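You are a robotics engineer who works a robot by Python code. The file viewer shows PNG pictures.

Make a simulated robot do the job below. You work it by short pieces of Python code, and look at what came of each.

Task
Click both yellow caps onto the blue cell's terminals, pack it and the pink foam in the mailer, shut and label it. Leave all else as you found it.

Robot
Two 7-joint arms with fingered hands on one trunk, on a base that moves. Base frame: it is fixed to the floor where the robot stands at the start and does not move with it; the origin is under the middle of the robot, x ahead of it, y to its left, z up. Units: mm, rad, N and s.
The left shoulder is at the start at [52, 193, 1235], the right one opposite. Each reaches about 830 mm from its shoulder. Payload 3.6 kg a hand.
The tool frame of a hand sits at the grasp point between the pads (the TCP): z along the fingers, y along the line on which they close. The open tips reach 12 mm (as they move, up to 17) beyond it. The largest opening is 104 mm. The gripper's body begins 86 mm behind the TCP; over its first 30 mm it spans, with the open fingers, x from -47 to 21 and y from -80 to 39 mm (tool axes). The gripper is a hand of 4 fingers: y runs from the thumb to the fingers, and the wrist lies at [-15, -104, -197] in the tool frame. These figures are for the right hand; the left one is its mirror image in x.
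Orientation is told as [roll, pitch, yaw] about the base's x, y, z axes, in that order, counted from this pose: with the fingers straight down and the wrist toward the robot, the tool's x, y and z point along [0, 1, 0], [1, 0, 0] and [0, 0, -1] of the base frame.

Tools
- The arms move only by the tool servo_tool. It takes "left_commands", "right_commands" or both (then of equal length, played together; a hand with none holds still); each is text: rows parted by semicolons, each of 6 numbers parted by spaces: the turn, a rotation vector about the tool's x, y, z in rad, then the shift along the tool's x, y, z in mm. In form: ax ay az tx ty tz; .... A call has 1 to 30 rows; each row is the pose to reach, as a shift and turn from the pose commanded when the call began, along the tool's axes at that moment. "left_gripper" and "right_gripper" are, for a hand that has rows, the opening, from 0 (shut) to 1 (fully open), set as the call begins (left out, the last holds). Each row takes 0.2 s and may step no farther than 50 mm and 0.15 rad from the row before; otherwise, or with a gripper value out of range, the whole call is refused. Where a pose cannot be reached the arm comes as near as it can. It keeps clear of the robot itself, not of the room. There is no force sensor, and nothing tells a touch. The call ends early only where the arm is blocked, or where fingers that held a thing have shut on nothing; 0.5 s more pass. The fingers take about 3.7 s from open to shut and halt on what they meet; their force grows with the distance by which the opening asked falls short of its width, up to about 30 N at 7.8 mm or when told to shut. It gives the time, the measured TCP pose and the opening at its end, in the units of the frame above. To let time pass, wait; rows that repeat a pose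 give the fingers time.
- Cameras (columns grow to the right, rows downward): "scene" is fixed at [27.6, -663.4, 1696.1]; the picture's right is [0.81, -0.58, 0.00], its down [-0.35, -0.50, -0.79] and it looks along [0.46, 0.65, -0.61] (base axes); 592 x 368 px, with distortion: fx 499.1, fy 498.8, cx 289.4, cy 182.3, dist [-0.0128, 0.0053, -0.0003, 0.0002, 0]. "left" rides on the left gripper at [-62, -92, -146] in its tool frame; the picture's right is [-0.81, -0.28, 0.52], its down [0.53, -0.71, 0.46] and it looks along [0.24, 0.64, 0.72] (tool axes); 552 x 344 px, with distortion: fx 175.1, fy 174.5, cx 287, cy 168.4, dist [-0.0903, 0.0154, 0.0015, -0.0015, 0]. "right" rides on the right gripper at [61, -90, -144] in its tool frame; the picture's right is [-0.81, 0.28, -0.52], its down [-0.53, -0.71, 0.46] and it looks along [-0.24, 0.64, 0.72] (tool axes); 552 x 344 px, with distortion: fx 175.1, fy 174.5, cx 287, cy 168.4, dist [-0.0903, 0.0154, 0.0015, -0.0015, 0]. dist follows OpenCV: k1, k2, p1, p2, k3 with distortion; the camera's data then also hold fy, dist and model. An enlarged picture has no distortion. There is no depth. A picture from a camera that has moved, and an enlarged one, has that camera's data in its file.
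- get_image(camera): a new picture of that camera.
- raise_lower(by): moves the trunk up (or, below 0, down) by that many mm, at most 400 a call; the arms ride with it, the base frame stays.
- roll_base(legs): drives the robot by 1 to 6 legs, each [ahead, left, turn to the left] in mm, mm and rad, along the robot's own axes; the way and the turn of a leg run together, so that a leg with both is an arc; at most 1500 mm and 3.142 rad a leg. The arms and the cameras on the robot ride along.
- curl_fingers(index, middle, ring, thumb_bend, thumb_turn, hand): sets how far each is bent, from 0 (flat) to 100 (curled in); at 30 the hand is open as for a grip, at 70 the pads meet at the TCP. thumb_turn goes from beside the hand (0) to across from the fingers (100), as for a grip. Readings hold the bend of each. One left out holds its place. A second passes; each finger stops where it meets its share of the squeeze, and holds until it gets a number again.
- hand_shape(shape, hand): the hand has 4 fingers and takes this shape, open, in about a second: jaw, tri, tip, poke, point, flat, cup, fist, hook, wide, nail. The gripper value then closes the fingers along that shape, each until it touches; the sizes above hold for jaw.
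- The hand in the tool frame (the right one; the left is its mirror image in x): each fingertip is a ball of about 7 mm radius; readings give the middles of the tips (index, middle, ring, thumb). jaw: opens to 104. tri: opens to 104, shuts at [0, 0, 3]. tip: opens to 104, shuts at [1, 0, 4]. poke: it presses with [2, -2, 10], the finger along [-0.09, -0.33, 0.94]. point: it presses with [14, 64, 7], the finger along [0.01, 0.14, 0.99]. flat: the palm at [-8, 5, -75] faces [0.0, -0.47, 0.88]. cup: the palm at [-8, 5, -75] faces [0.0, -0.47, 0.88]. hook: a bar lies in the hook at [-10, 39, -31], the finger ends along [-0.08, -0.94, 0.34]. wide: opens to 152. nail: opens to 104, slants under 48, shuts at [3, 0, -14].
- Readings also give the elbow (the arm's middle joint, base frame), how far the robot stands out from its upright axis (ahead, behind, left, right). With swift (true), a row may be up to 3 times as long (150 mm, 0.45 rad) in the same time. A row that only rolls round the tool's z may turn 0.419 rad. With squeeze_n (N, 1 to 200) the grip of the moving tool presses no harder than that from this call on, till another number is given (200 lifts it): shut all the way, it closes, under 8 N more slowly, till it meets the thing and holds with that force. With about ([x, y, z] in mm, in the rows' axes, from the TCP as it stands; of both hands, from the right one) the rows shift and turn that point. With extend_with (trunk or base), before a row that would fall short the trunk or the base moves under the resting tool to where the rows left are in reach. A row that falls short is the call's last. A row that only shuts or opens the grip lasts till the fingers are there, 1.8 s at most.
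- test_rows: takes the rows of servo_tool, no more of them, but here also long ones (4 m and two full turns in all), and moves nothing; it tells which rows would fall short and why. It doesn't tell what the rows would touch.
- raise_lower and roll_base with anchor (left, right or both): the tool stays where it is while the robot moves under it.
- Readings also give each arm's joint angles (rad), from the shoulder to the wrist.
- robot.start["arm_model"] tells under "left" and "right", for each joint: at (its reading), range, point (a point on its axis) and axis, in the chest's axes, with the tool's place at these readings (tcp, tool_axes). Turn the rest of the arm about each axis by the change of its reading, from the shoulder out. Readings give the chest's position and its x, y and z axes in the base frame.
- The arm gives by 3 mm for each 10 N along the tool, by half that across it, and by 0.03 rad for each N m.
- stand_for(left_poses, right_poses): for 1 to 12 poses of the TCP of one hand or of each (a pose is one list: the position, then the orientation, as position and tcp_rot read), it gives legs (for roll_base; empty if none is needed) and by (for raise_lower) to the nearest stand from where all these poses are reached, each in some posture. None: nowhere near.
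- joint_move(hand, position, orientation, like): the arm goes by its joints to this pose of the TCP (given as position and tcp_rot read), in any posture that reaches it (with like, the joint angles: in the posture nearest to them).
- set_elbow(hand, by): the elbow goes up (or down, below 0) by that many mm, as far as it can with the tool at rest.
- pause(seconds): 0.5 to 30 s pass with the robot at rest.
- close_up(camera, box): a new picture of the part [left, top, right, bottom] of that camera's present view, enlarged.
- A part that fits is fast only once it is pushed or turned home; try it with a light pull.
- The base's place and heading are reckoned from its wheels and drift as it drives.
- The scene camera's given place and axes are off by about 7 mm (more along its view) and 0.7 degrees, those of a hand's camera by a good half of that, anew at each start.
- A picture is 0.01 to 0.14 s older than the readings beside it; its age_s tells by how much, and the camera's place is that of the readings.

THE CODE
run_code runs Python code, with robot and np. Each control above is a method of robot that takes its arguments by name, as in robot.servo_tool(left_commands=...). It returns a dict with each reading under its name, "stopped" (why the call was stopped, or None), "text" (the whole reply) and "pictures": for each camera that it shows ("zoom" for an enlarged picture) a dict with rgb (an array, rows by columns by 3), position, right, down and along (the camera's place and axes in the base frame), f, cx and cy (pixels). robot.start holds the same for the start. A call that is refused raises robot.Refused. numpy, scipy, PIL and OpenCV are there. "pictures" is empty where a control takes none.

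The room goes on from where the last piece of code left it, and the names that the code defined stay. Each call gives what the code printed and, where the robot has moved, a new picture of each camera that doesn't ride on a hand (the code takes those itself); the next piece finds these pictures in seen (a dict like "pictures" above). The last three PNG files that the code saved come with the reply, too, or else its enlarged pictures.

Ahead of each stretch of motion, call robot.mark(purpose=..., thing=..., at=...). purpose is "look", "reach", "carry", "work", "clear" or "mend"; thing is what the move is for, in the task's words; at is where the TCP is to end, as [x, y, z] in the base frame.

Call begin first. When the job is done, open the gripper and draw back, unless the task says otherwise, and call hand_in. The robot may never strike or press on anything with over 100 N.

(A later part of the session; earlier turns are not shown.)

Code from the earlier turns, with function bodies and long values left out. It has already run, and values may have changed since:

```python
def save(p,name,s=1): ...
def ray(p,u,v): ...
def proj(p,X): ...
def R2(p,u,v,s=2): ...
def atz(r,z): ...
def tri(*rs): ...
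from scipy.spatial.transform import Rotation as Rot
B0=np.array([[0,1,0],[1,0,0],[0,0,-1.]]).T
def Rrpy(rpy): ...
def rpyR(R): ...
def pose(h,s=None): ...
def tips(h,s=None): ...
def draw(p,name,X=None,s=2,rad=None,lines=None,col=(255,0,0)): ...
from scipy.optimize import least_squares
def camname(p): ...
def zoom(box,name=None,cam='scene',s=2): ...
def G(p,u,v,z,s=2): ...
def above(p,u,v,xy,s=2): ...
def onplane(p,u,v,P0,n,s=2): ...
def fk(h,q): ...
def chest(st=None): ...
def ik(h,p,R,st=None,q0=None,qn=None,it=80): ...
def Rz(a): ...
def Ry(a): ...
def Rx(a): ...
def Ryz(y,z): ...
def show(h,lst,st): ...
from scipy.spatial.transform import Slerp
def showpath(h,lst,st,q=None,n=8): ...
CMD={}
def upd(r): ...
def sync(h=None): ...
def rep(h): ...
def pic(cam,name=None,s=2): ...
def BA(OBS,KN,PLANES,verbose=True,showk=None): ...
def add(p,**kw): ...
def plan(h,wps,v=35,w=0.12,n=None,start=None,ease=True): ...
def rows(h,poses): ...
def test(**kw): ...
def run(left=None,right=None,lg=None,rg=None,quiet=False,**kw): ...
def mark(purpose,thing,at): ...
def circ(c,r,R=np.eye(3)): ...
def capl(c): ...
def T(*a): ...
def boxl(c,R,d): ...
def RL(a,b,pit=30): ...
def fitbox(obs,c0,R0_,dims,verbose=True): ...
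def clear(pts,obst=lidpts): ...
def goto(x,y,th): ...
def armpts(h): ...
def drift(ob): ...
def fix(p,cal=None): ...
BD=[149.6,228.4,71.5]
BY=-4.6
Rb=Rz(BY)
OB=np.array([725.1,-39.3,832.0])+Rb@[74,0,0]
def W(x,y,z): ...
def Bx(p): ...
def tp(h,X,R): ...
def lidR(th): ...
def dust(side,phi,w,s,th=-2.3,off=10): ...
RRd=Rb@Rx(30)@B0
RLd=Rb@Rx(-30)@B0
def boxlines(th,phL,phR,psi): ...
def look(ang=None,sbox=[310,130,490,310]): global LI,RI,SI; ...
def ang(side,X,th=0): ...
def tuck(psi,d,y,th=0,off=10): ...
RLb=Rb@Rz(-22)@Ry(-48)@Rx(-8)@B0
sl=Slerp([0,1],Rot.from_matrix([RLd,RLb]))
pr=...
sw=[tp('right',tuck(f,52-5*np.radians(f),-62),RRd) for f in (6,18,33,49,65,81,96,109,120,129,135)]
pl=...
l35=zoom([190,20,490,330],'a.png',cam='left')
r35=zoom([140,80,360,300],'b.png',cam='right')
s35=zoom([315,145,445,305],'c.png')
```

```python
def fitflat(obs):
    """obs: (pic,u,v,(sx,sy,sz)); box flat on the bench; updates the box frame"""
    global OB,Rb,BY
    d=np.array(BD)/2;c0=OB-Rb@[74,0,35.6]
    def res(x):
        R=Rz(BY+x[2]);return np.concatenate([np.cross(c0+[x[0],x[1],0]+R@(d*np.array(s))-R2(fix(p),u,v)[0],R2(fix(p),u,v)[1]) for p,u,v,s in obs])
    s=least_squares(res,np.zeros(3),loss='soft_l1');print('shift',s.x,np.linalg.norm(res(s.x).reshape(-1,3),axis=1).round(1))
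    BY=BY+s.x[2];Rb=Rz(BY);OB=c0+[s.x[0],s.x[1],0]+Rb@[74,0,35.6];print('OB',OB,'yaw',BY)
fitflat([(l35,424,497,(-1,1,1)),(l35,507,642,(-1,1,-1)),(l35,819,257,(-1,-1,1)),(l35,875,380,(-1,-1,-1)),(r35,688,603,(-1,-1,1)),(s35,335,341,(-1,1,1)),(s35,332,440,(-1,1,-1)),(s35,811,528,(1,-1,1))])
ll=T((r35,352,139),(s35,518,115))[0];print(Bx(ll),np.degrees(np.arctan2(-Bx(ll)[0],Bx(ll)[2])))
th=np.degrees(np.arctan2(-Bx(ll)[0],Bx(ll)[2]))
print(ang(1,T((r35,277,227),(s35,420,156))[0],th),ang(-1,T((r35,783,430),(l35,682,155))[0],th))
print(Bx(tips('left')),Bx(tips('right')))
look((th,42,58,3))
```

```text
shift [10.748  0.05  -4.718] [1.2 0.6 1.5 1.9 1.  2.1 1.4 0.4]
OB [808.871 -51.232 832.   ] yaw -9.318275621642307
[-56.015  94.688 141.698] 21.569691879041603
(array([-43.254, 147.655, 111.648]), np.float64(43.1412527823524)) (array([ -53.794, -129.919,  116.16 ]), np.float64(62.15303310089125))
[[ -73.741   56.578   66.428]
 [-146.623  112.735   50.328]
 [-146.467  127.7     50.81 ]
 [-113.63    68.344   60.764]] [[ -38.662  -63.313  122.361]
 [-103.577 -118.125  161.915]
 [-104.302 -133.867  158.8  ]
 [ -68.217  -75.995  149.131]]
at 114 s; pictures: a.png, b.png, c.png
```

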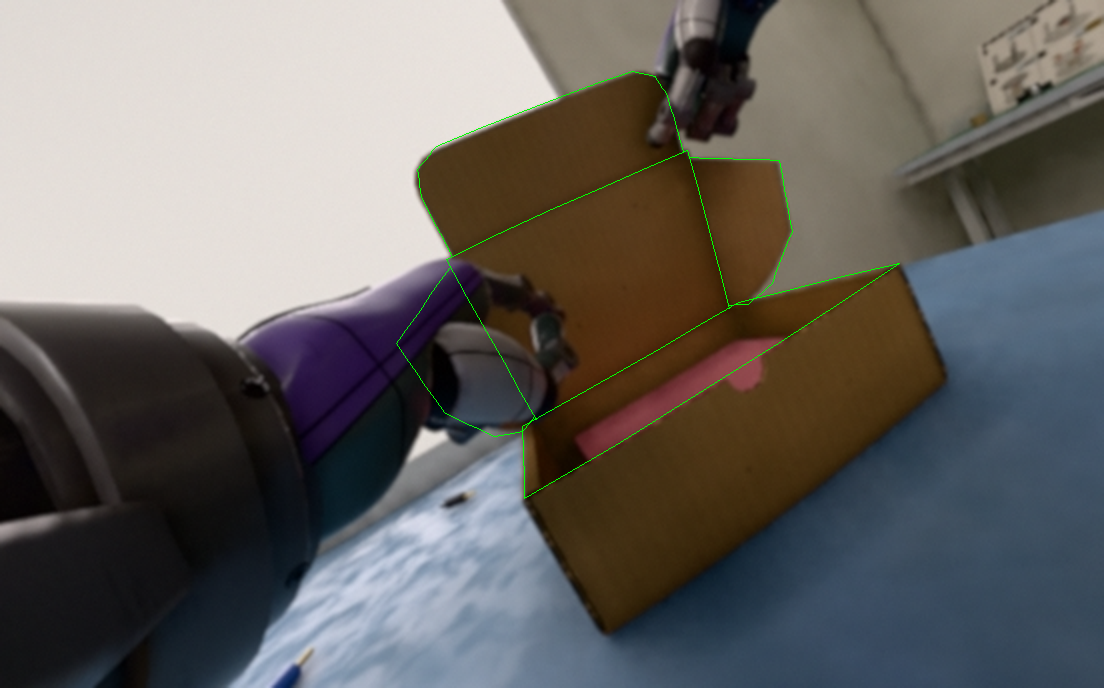

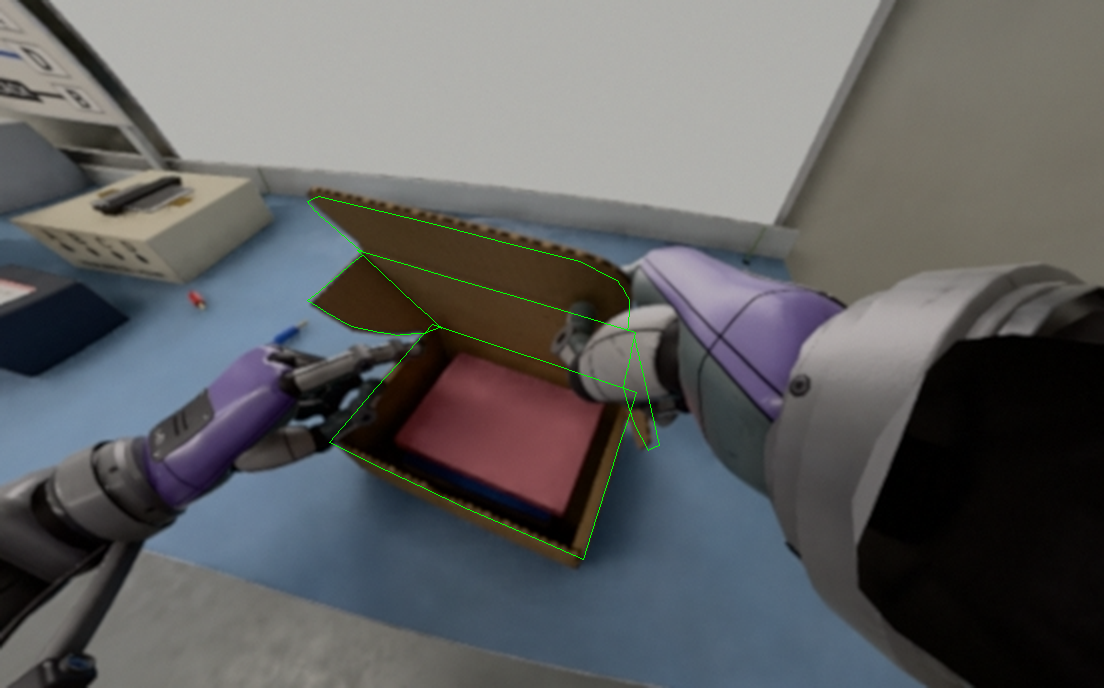

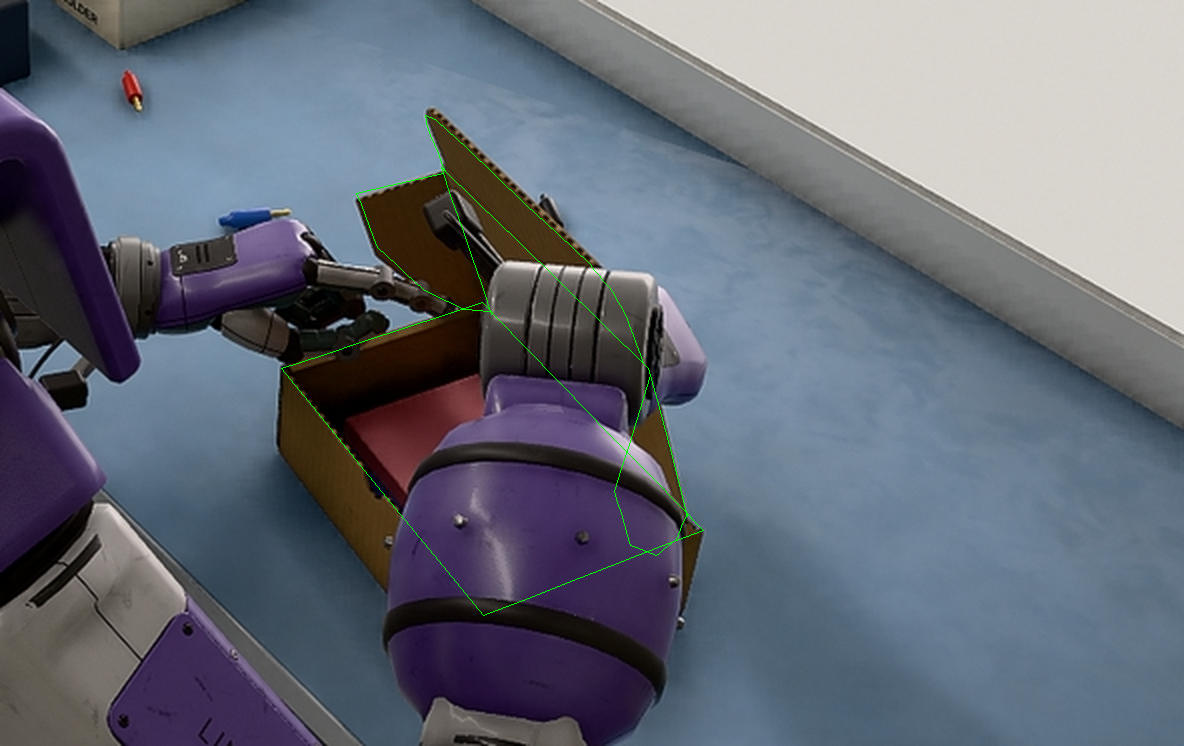

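```python
RRd=Rb@Rx(30)@B0
RLb2=Rb@Rz(-15)@Ry(-72)@Rx(-4)@B0
pr=plan('right',[tp('right',W(-40,-58,160),RRd),tp('right',W(-24,-38,194),RRd),tp('right',W(-6,-10,198),RRd)],n=7)
pl=plan('left',[tp('left',W(-72,35,98),Slerp([0,1],Rot.from_matrix([CMD['left'][1],RLb2]))(0.6).as_matrix()),tp('left',W(-30,8,126),RLb2)],n=7)
test(left=pl,right=pr)
mark('mend','mailer',pr[-1][0])
run(left=pl,right=pr)
print(Bx(tips('left')[0]),Bx(tips('right')[0]))
look((4,48,62,0))
```

```text
every row is in reach
left fingertips at the last pose, as now bent (base frame): [[778.0, -38.0, 960.0], [721.0, 18.0, 911.0], [724.0, 34.0, 910.0], [745.0, -25.0, 938.0]]
right fingertips at the last pose, as now bent (base frame): [[802.0, -62.0, 1028.0], [726.0, -99.0, 1068.0], [722.0, -114.0, 1065.0], [771.0, -66.0, 1055.0]]
{"left joints allow a turn about the tool's z of": [4.712, -0.349], "right joints allow a turn about the tool's z of": [1.92, -3.84]}
left pos [765.6 -18.6 899.5] rpy [ -4.3 -72.  -24.2] dev [-3.  -1.  -0.2] [-0.1  0.1 -0.2] gap 96.1 q [0.471, -0.091, -0.278, 1.309, -0.499, 0.522, 0.483] stop None t 115.5
   tips [[-14.1, 62.9, -0.3], [10.1, -6.7, -57.7], [23.8, -9.2, -63.2], [-18.5, 30.9, -27.1]] bend [29.0, 100.0, 100.0, 99.0, 87.0] elb [307.4, 173.0, 931.9]
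right pos [ 739.7  -63.8 1022.9] rpy [29.9 -0.1 -9.2] dev [ 1.1 -1.4 -0.5] [-0.1 -0.   0.2] gap 0.0 q [0.979, 0.538, -0.466, 2.047, 0.616, -1.471, 1.1] stop None t 115.5
   tips [[13.5, 63.1, 0.0], [-9.7, -8.1, -58.0], [-24.8, -10.1, -63.1], [18.4, 29.1, -26.9]] bend [28.0, 100.0, 100.0, 98.0, 87.0] elb [443.8, -321.5, 1025.3]
[-34.024   6.949 127.729] [ -3.161 -11.734 197.694]
at 115 s; pictures: scene, a.png, b.png, c.png
```

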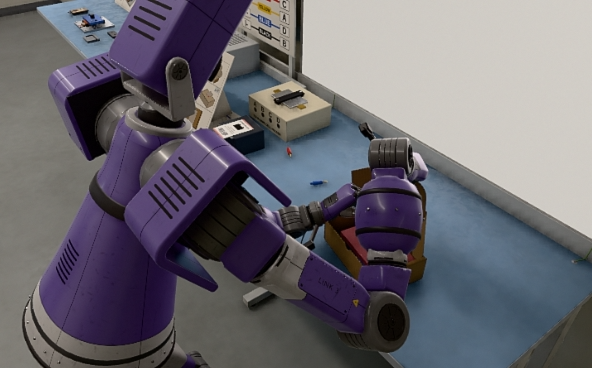

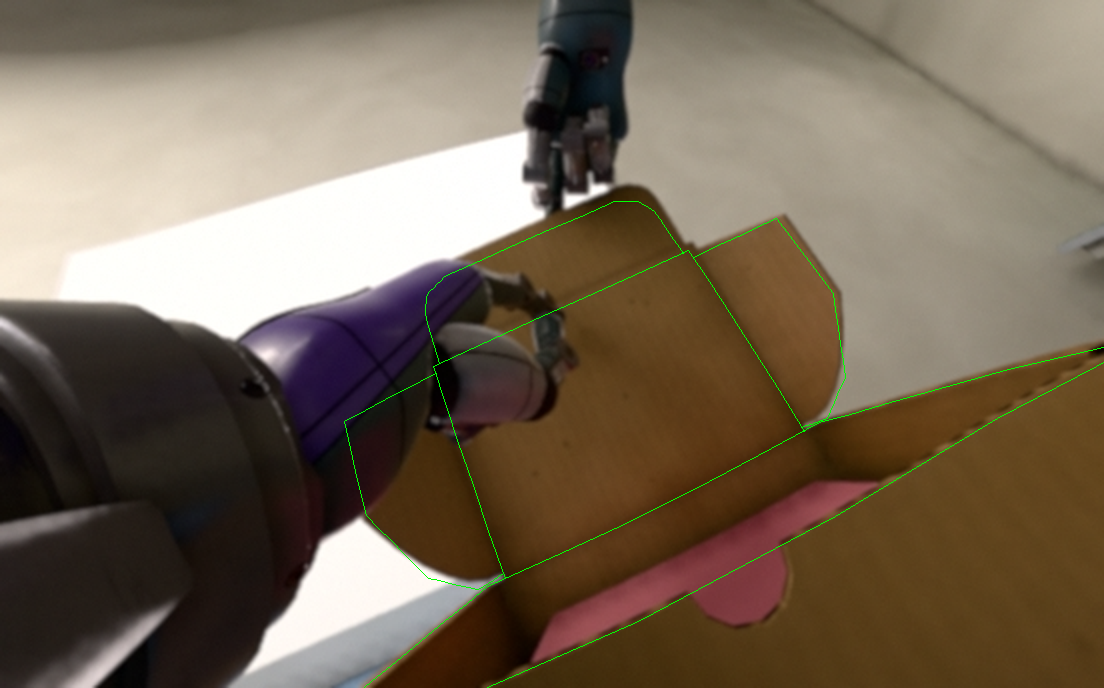

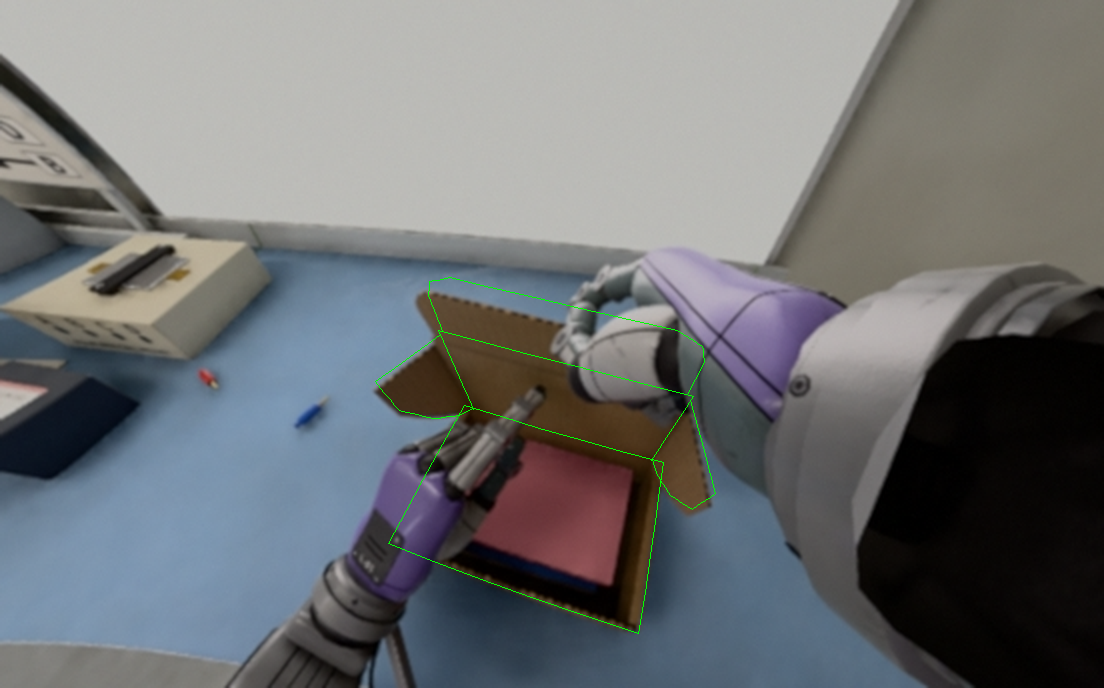

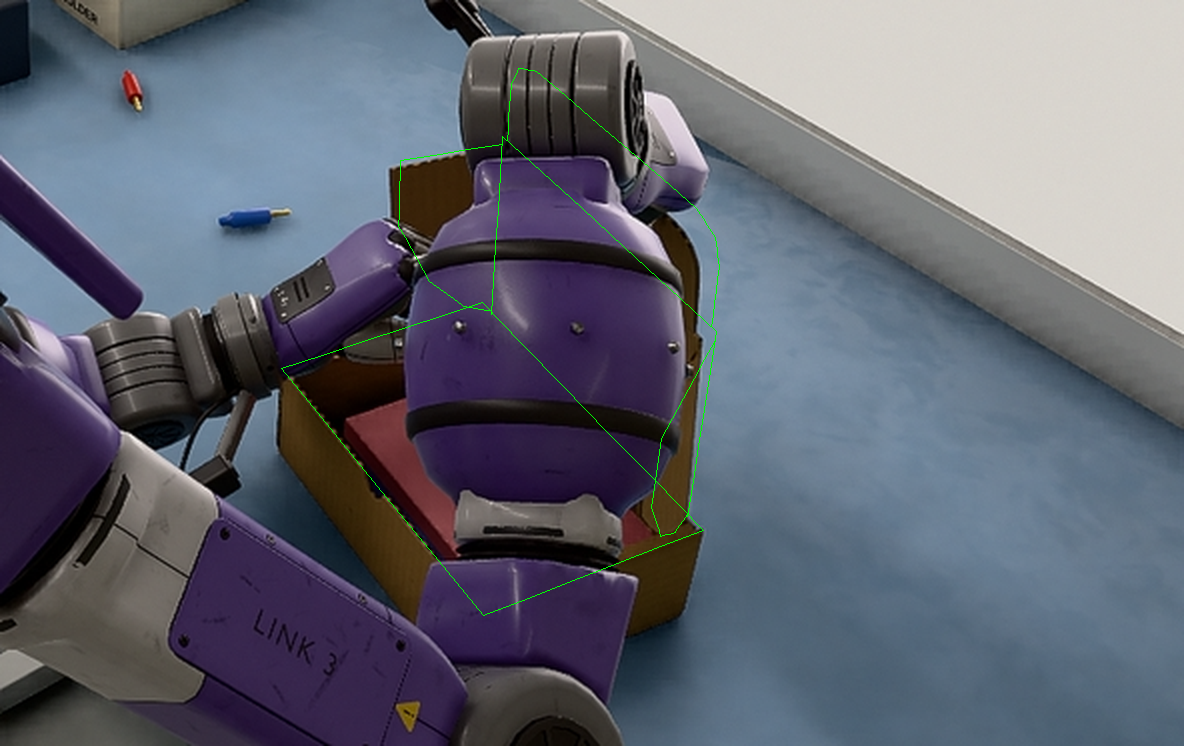

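```python
TH=9
sw=[tp('right',tuck(f,56-4*np.radians(f),-6,th=TH,off=8),RRd) for f in (9,18,31,45,57,64)]
pl=[tp('left',W(x,5,126),RLb2) for x in (-24,-22.5)]
mark('work','mailer',tp('right',tuck(125,47,-6,th=TH),RRd)[0])
run(left=pl,right=sw)
print(Bx(tips('left')[0]),Bx(tips('right')[0]))
look((9,48,62,60))
```

```text
{"left joints allow a turn about the tool's z of": [4.712, -0.349], "right joints allow a turn about the tool's z of": [1.571, -4.189]}
left pos [771.9 -20.5 898.9] rpy [ -4.2 -72.4 -24.2] dev [-3.6  1.3 -0.8] [-0.2 -0.4 -0. ] gap 0.0 q [0.504, -0.08, -0.304, 1.269, -0.422, 0.531, 0.428] stop None t 117.2
   tips [[-14.1, 62.9, -0.3], [10.1, -6.7, -57.7], [23.8, -9.2, -63.2], [-18.5, 30.9, -27.1]] bend [29.0, 100.0, 100.0, 99.0, 87.0] elb [315.5, 173.9, 931.7]
right pos [679.9 -49.7 992.9] rpy [30.1 -0.7 -9.2] dev [ 3.2 -1.5  2.5] [ 0.  -0.7  0.1] gap 0.0 q [0.791, 0.571, -0.49, 2.264, 0.49, -1.468, 1.197] stop None t 117.2
   tips [[13.3, 64.4, -1.0], [-9.7, -8.1, -58.0], [-24.8, -10.1, -63.1], [18.4, 29.1, -26.9]] bend [28.0, 100.0, 100.0, 98.0, 87.0] elb [401.5, -331.8, 998.7]
[-27.923   6.222 127.264] [-63.231  -8.266 169.215]
at 118 s; pictures: scene, a.png, b.png, c.png
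```

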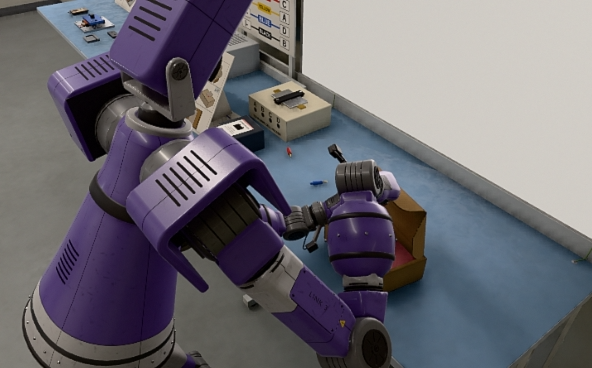

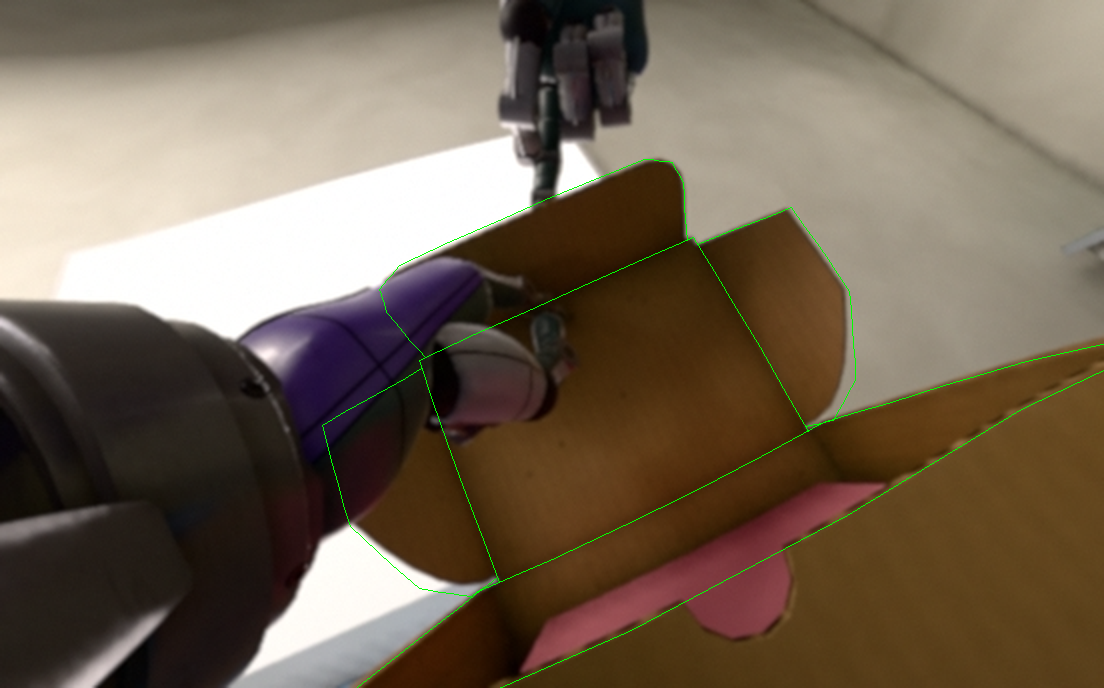

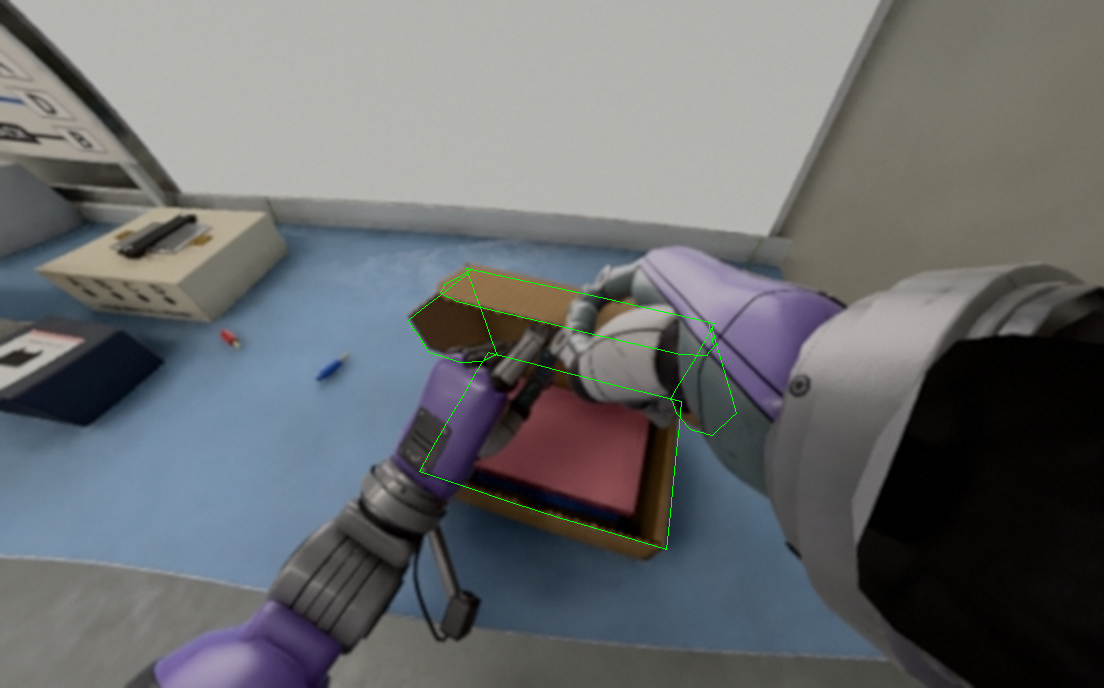

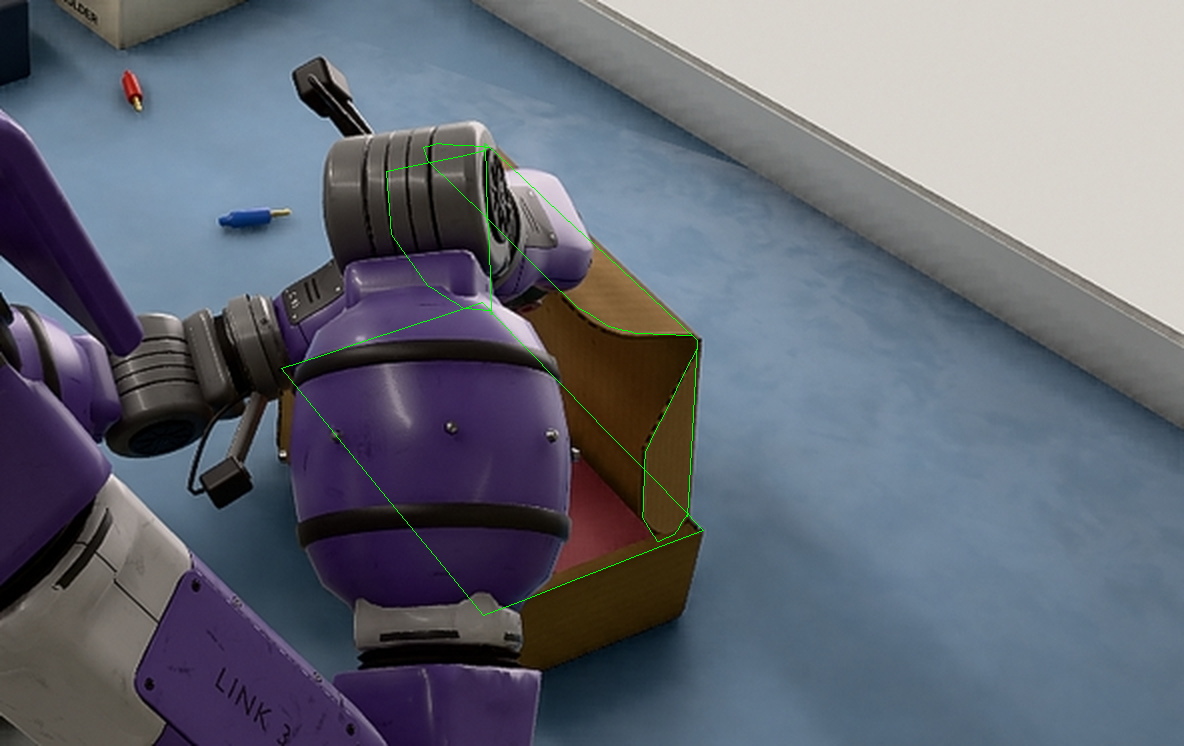

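```python
sw=[tp('right',tuck(f,55-4*np.radians(f),-6,th=t,off=7),RRd) for f,t in ((69,9),(76,8),(85,7),(96,6),(108,5),(120,5),(131,5),(139,5),(143,5))]
RLm=Rb@Rz(-15)@Ry(-55)@Rx(-10)@B0
sl=Slerp([0,1],Rot.from_matrix([RLb2,RLm]))
pl=[tp('left',W(x,y,z),sl(s_).as_matrix()) for x,y,z,s_ in ((-24,5,123,0),(-30,6,115,0),(-44,9,108,0),(-64,16,102,0),(-85,30,98,0.1),(-100,50,95,0.35),(-106,75,93,0.65),(-106,97,92,0.88),(-104,108,92,1))]
run(left=pl,right=sw)
print(Bx(tips('left')[0]),Bx(tips('right')[0]))
look((5,48,62,138))
```

```text
{"left joints allow a turn about the tool's z of": [4.538, -0.698], "right joints allow a turn about the tool's z of": [1.92, -3.84]}
left pos [695.5  99.2 872.5] rpy [-10.2 -54.9 -23.9] dev [-2.6  0.  -0.6] [-0.1  0.1  0.2] gap 0.0 q [0.34, 0.508, -0.475, 1.726, -0.147, 0.183, 0.679] stop None t 120.0
   tips [[-14.1, 62.9, -0.3], [10.1, -6.7, -57.7], [23.8, -9.2, -63.2], [-18.5, 30.9, -27.1]] bend [29.0, 100.0, 100.0, 99.0, 87.0] elb [260.4, 346.6, 955.7]
right pos [703.7 -53.3 934.5] rpy [30.  -0.5 -9.1] dev [ 0.3 -0.7  0.1] [-0.1 -0.4  0.3] gap 0.0 q [0.733, 0.571, -0.531, 2.093, 0.449, -1.26, 1.136] stop None t 120.0
   tips [[14.0, 63.5, -0.8], [-9.7, -8.1, -58.0], [-24.8, -10.1, -63.1], [18.4, 29.1, -26.9]] bend [28.0, 100.0, 100.0, 98.0, 87.0] elb [386.3, -332.4, 991.0]
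[-106.93   108.153   93.561] [-40.067  -7.047 110.694]
at 120 s; pictures: scene, a.png, b.png, c.png
```

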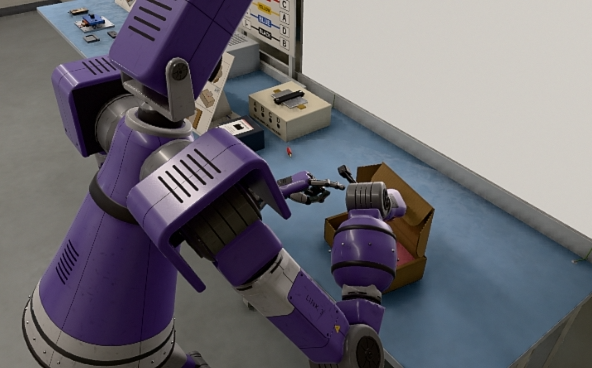

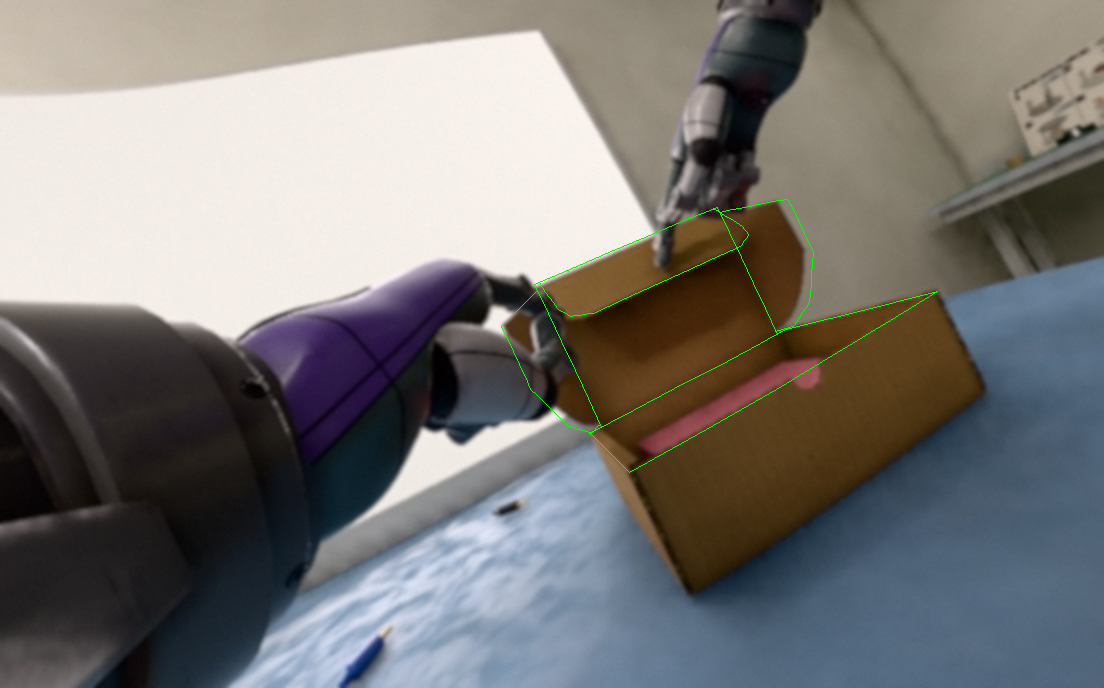

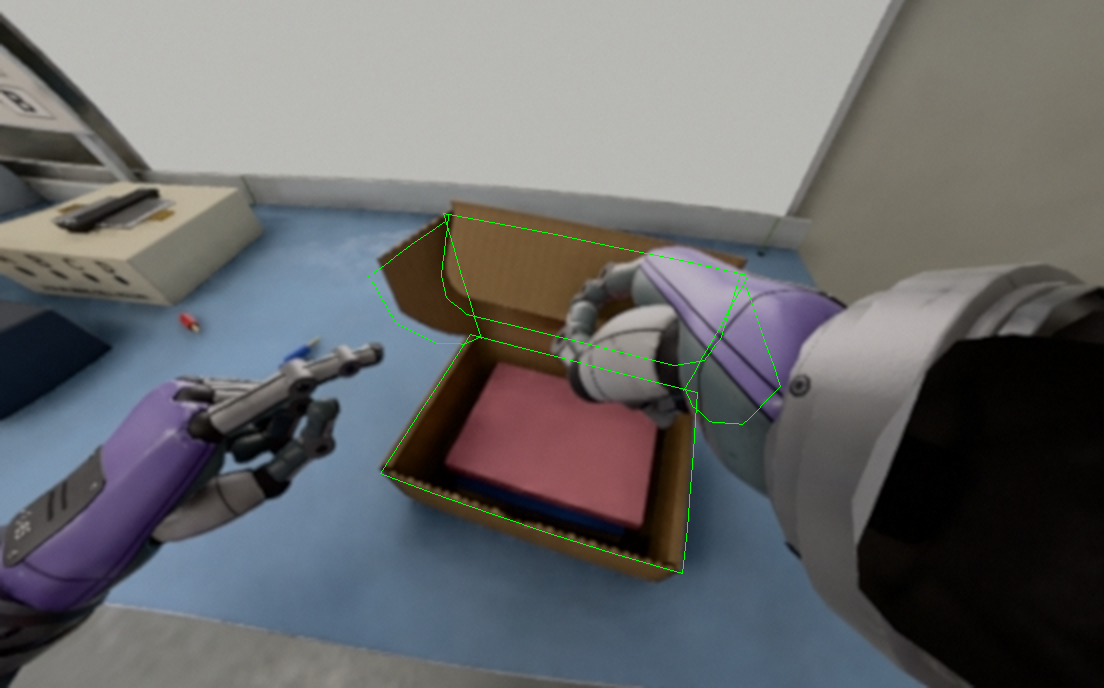

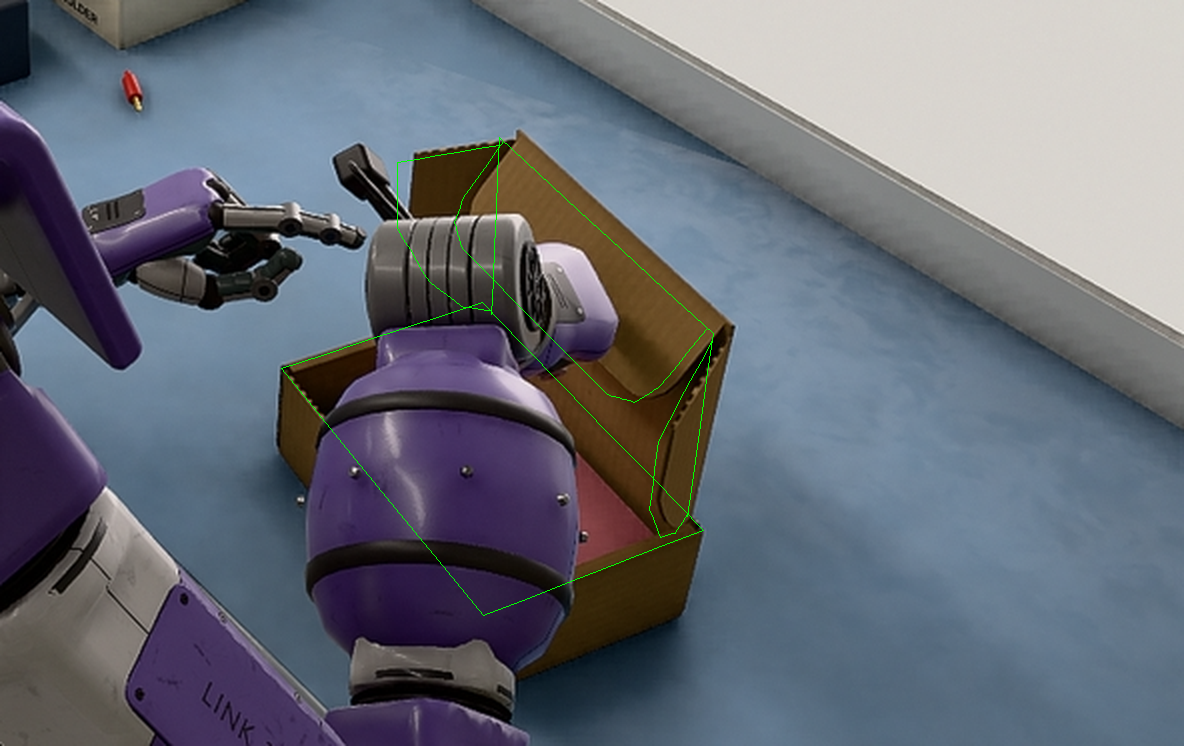

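```python
RS0=Ryz([0.82,0.36,0.45],[0,0.78,-0.62])
def straddle(th,rot,out=0,s=118,n=10.5):
    R=Rb@Ry(-rot)@RS0
    X=W(*(lidR(th)@np.array([n,-84-out,s])))
    return (X-R@np.array([1,29,4.]),R)
RLd=Rb@Rx(-30)@B0
pS,RS=straddle(5,0,out=75,s=135,n=14)
sl=Slerp([0,1],Rot.from_matrix([RRd,RS]))
pr=[tp('right',tuck(f,d,y,th=3,off=8),RRd) for f,d,y in ((133,49,-6),(116,52,-8),(96,54,-12),(76,54,-22))]
pr+=plan('right',[tp('right',W(-42,-70,188),sl(0.2).as_matrix()),tp('right',W(-15,-135,180),sl(0.65).as_matrix()),(pS,RS)],start=pr[-1],ease=False,v=32)
sl=Slerp([0,1],Rot.from_matrix([RLm,RLd]))
pl=plan('left',[tp('left',W(-92,160,97),sl(0.35).as_matrix()),tp('left',W(-52,176,97),sl(0.8).as_matrix()),tp('left',dust(1,44,50,96,th=5,off=18),RLd)],n=len(pr))
print(len(pl),len(pr))
fut=[straddle(5,0),straddle(30,15),straddle(55,30),straddle(62,30,out=0,s=100)]
futl=[tp('left',dust(1,103,42,96,th=t),RLd) for t in (5,30,50,50)]
test(left=pl+futl,right=pr+[pr[-1]]*(len(pl)-len(pr))+fut)
```

```text
11 11
every row is in reach
left fingertips at the last pose, as now bent (base frame): [[725.0, 66.0, 862.0], [665.0, 127.0, 900.0], [665.0, 142.0, 897.0], [696.0, 81.0, 888.0]]
right fingertips at the last pose, as now bent (base frame): [[722.0, -108.0, 921.0], [676.0, -184.0, 889.0], [683.0, -197.0, 886.0], [689.0, -133.0, 910.0]]
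at 120 s; pictures: scene
```

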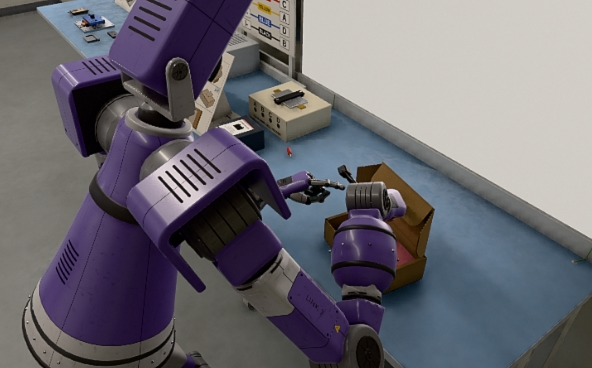

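```python
mark('reach','mailer',straddle(5,0)[0])
run(left=pl,right=pr)
upd(robot.hand_shape(shape='tip',hand='right'));rep('right')
print(Bx(tips('left')[0]),Bx(tips('right')))
look((5,48,62,72))
```

```text
{"left joints allow a turn about the tool's z of": [0.175, -2.618], "right joints allow a turn about the tool's z of": [3.142, -1.047]}
left pos [743.4 125.1 920.2] rpy [-29.8   0.2  -9.7] dev [-1.5  0.8  0.2] [ 0.2  0.2 -0.4] gap 0.0 q [1.41, 0.862, -1.312, 1.695, 1.187, -0.654, 0.798] stop None t 122.7
   tips [[-14.1, 62.9, -0.3], [10.1, -6.7, -57.7], [23.8, -9.2, -63.2], [-18.5, 30.9, -27.1]] bend [29.0, 100.0, 100.0, 99.0, 87.0] elb [437.9, 433.3, 1126.0]
right pos [ 762.7 -220.6  955.9] rpy [ 45.8 -27.   14.3] dev [ 2.5 -2.  -0.6] [ 0.1 -0.3  0. ] gap 96.1 q [0.67, 0.696, -0.065, 1.377, 1.908, -0.97, -0.565] stop None t 122.7
   tips [[14.5, 63.0, 0.3], [-9.7, -8.1, -58.0], [-24.8, -10.1, -63.1], [18.4, 29.1, -26.9]] bend [29.0, 100.0, 100.0, 98.0, 87.0] elb [365.6, -374.7, 1011.6]
right pos [ 762.3 -220.7  955.4] rpy [ 45.6 -26.8  14.3] dev [ 2.1 -2.1 -1.1] [-0.2 -0.1 -0.1] gap 100.6 q [0.667, 0.698, -0.066, 1.382, 1.902, -0.965, -0.559] stop None t 123.6
   tips [[1.0, 58.7, 1.8], [-9.4, -4.4, -47.6], [-24.9, -7.5, -54.9], [1.4, -55.0, 2.5]] bend [30.0, 93.0, 95.0, 32.0, 96.0] elb [364.3, -374.6, 1015.2]
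[-30.251 151.186  95.391] [[  28.903 -151.846  149.394]
 [ -16.822 -218.338  145.139]
 [ -10.449 -233.08   138.414]
 [ -64.283 -191.788   97.921]]
at 124 s; pictures: scene, a.png, b.png, c.png
```

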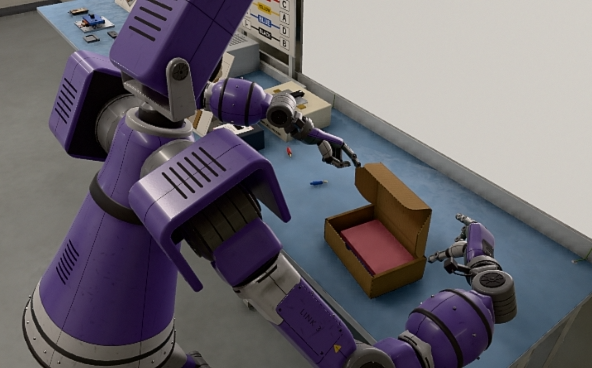

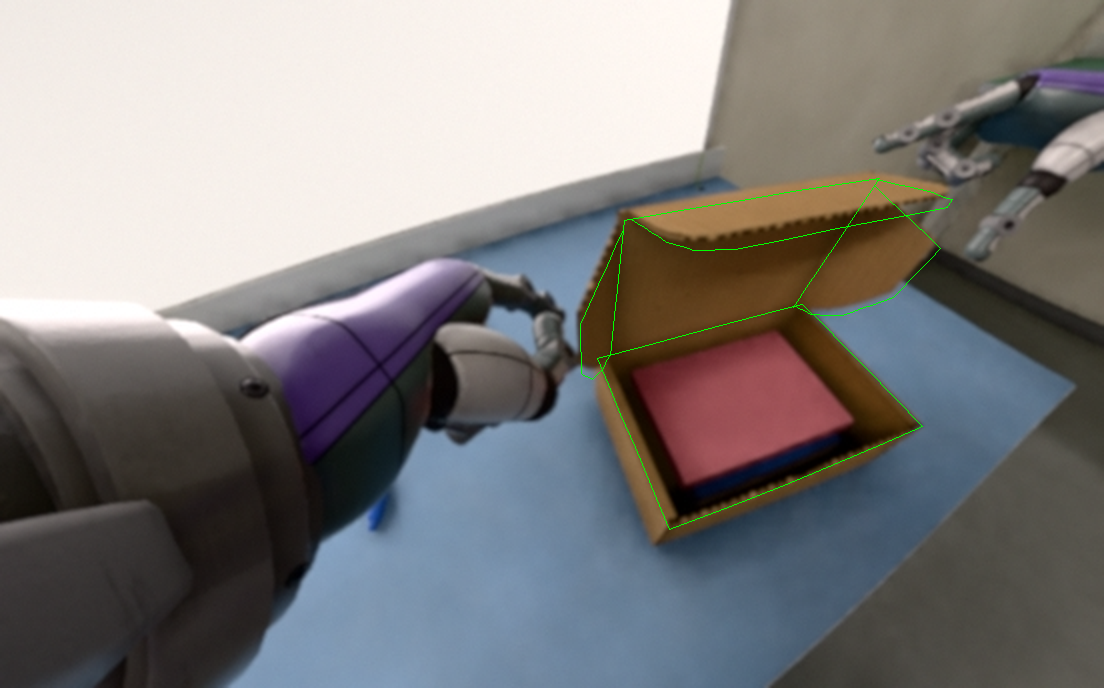

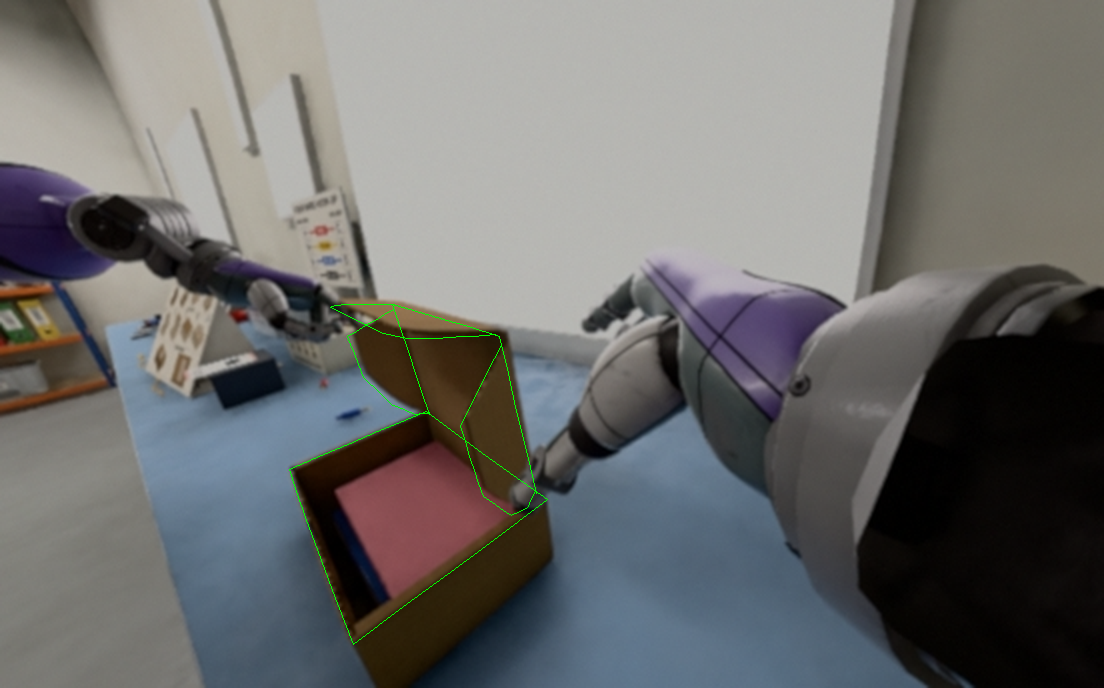

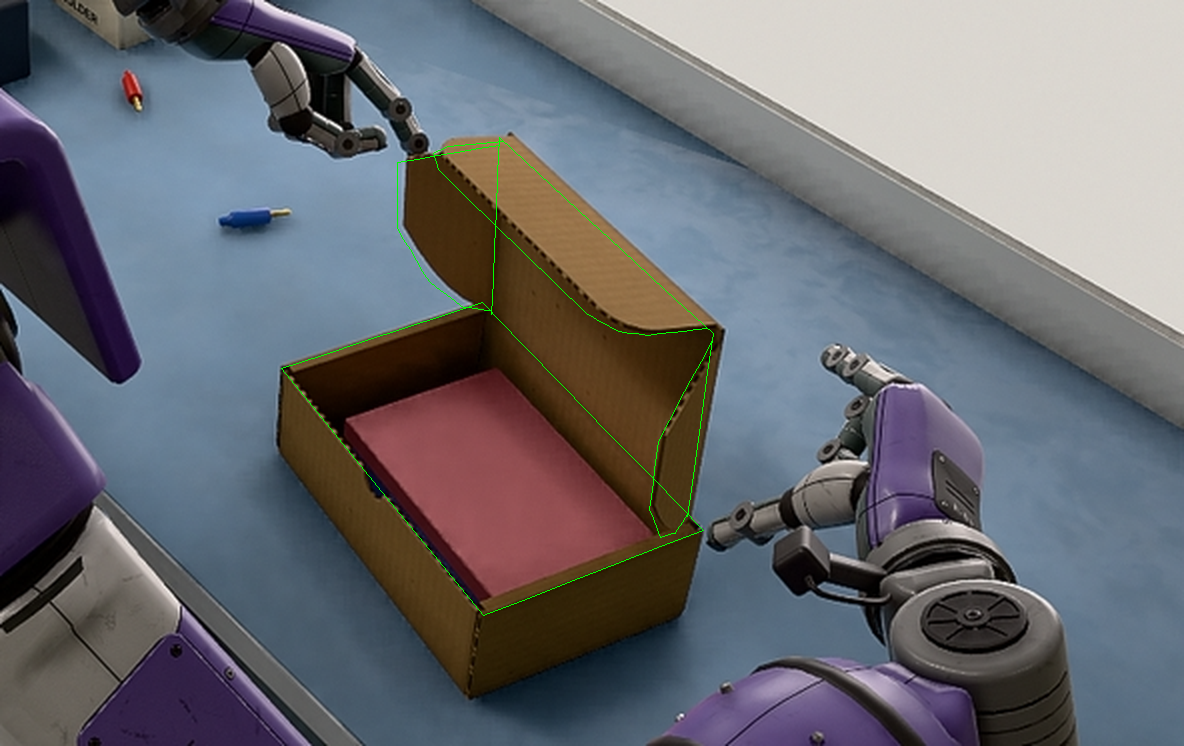

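```python
outs=[73,69,64,58,52,45,37,28,18,8,2,0]
pr=[straddle(3,0,out=o-1.5,s=118+17*o/75,n=12+2*o/75) for o in outs]
fs=[44,44,44,44,44,47,53,63,76,90,101,106]
pl=[tp('left',dust(1,f,50-8*(f-44)/62,94,th=4,off=(18 if i<3 else 14 if i<4 else 11)),RLd) for i,f in enumerate(fs)]
mark('work','mailer',pr[-1][0])
run(left=pl,right=pr,rg=0.43)
print(Bx(tips('left')[0]),Bx(tips('right')))
look((3,100,100,71))
```

```text
{"left joints allow a turn about the tool's z of": [0.349, -2.793], "right joints allow a turn about the tool's z of": [3.142, -1.047]}
left pos [715.5  79.3 917. ] rpy [-30.3   0.3  -9.2] dev [-1.8  0.6 -0. ] [-0.2  0.3  0.1] gap 0.0 q [1.346, 0.815, -1.288, 1.826, 0.946, -0.721, 1.044] stop None t 126.5
   tips [[-14.1, 62.9, -0.3], [10.1, -6.7, -57.7], [23.8, -9.2, -63.2], [-18.5, 30.9, -27.1]] bend [29.0, 100.0, 100.0, 99.0, 87.0] elb [438.2, 421.3, 1110.7]
right pos [ 777.4 -145.3  938.1] rpy [ 45.6 -26.7  14.4] dev [ 1.3 -1.6 -1.2] [-0.3 -0.   0. ] gap 46.0 q [0.709, 0.586, -0.183, 1.428, 1.765, -0.838, -0.483] stop None t 126.5
   tips [[-0.1, 30.4, 4.5], [-7.8, -4.1, -46.4], [-24.3, -7.3, -55.8], [-0.2, -30.0, 2.6]] bend [52.0, 93.0, 95.0, 51.0, 100.0] elb [380.5, -344.9, 997.6]
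[-50.319 101.765  92.048] [[   9.092  -83.522  116.88 ]
 [ -14.705 -139.587  128.312]
 [  -7.827 -156.516  122.232]
 [ -40.239 -106.793   90.866]]
at 126 s; pictures: scene, a.png, b.png, c.png
```

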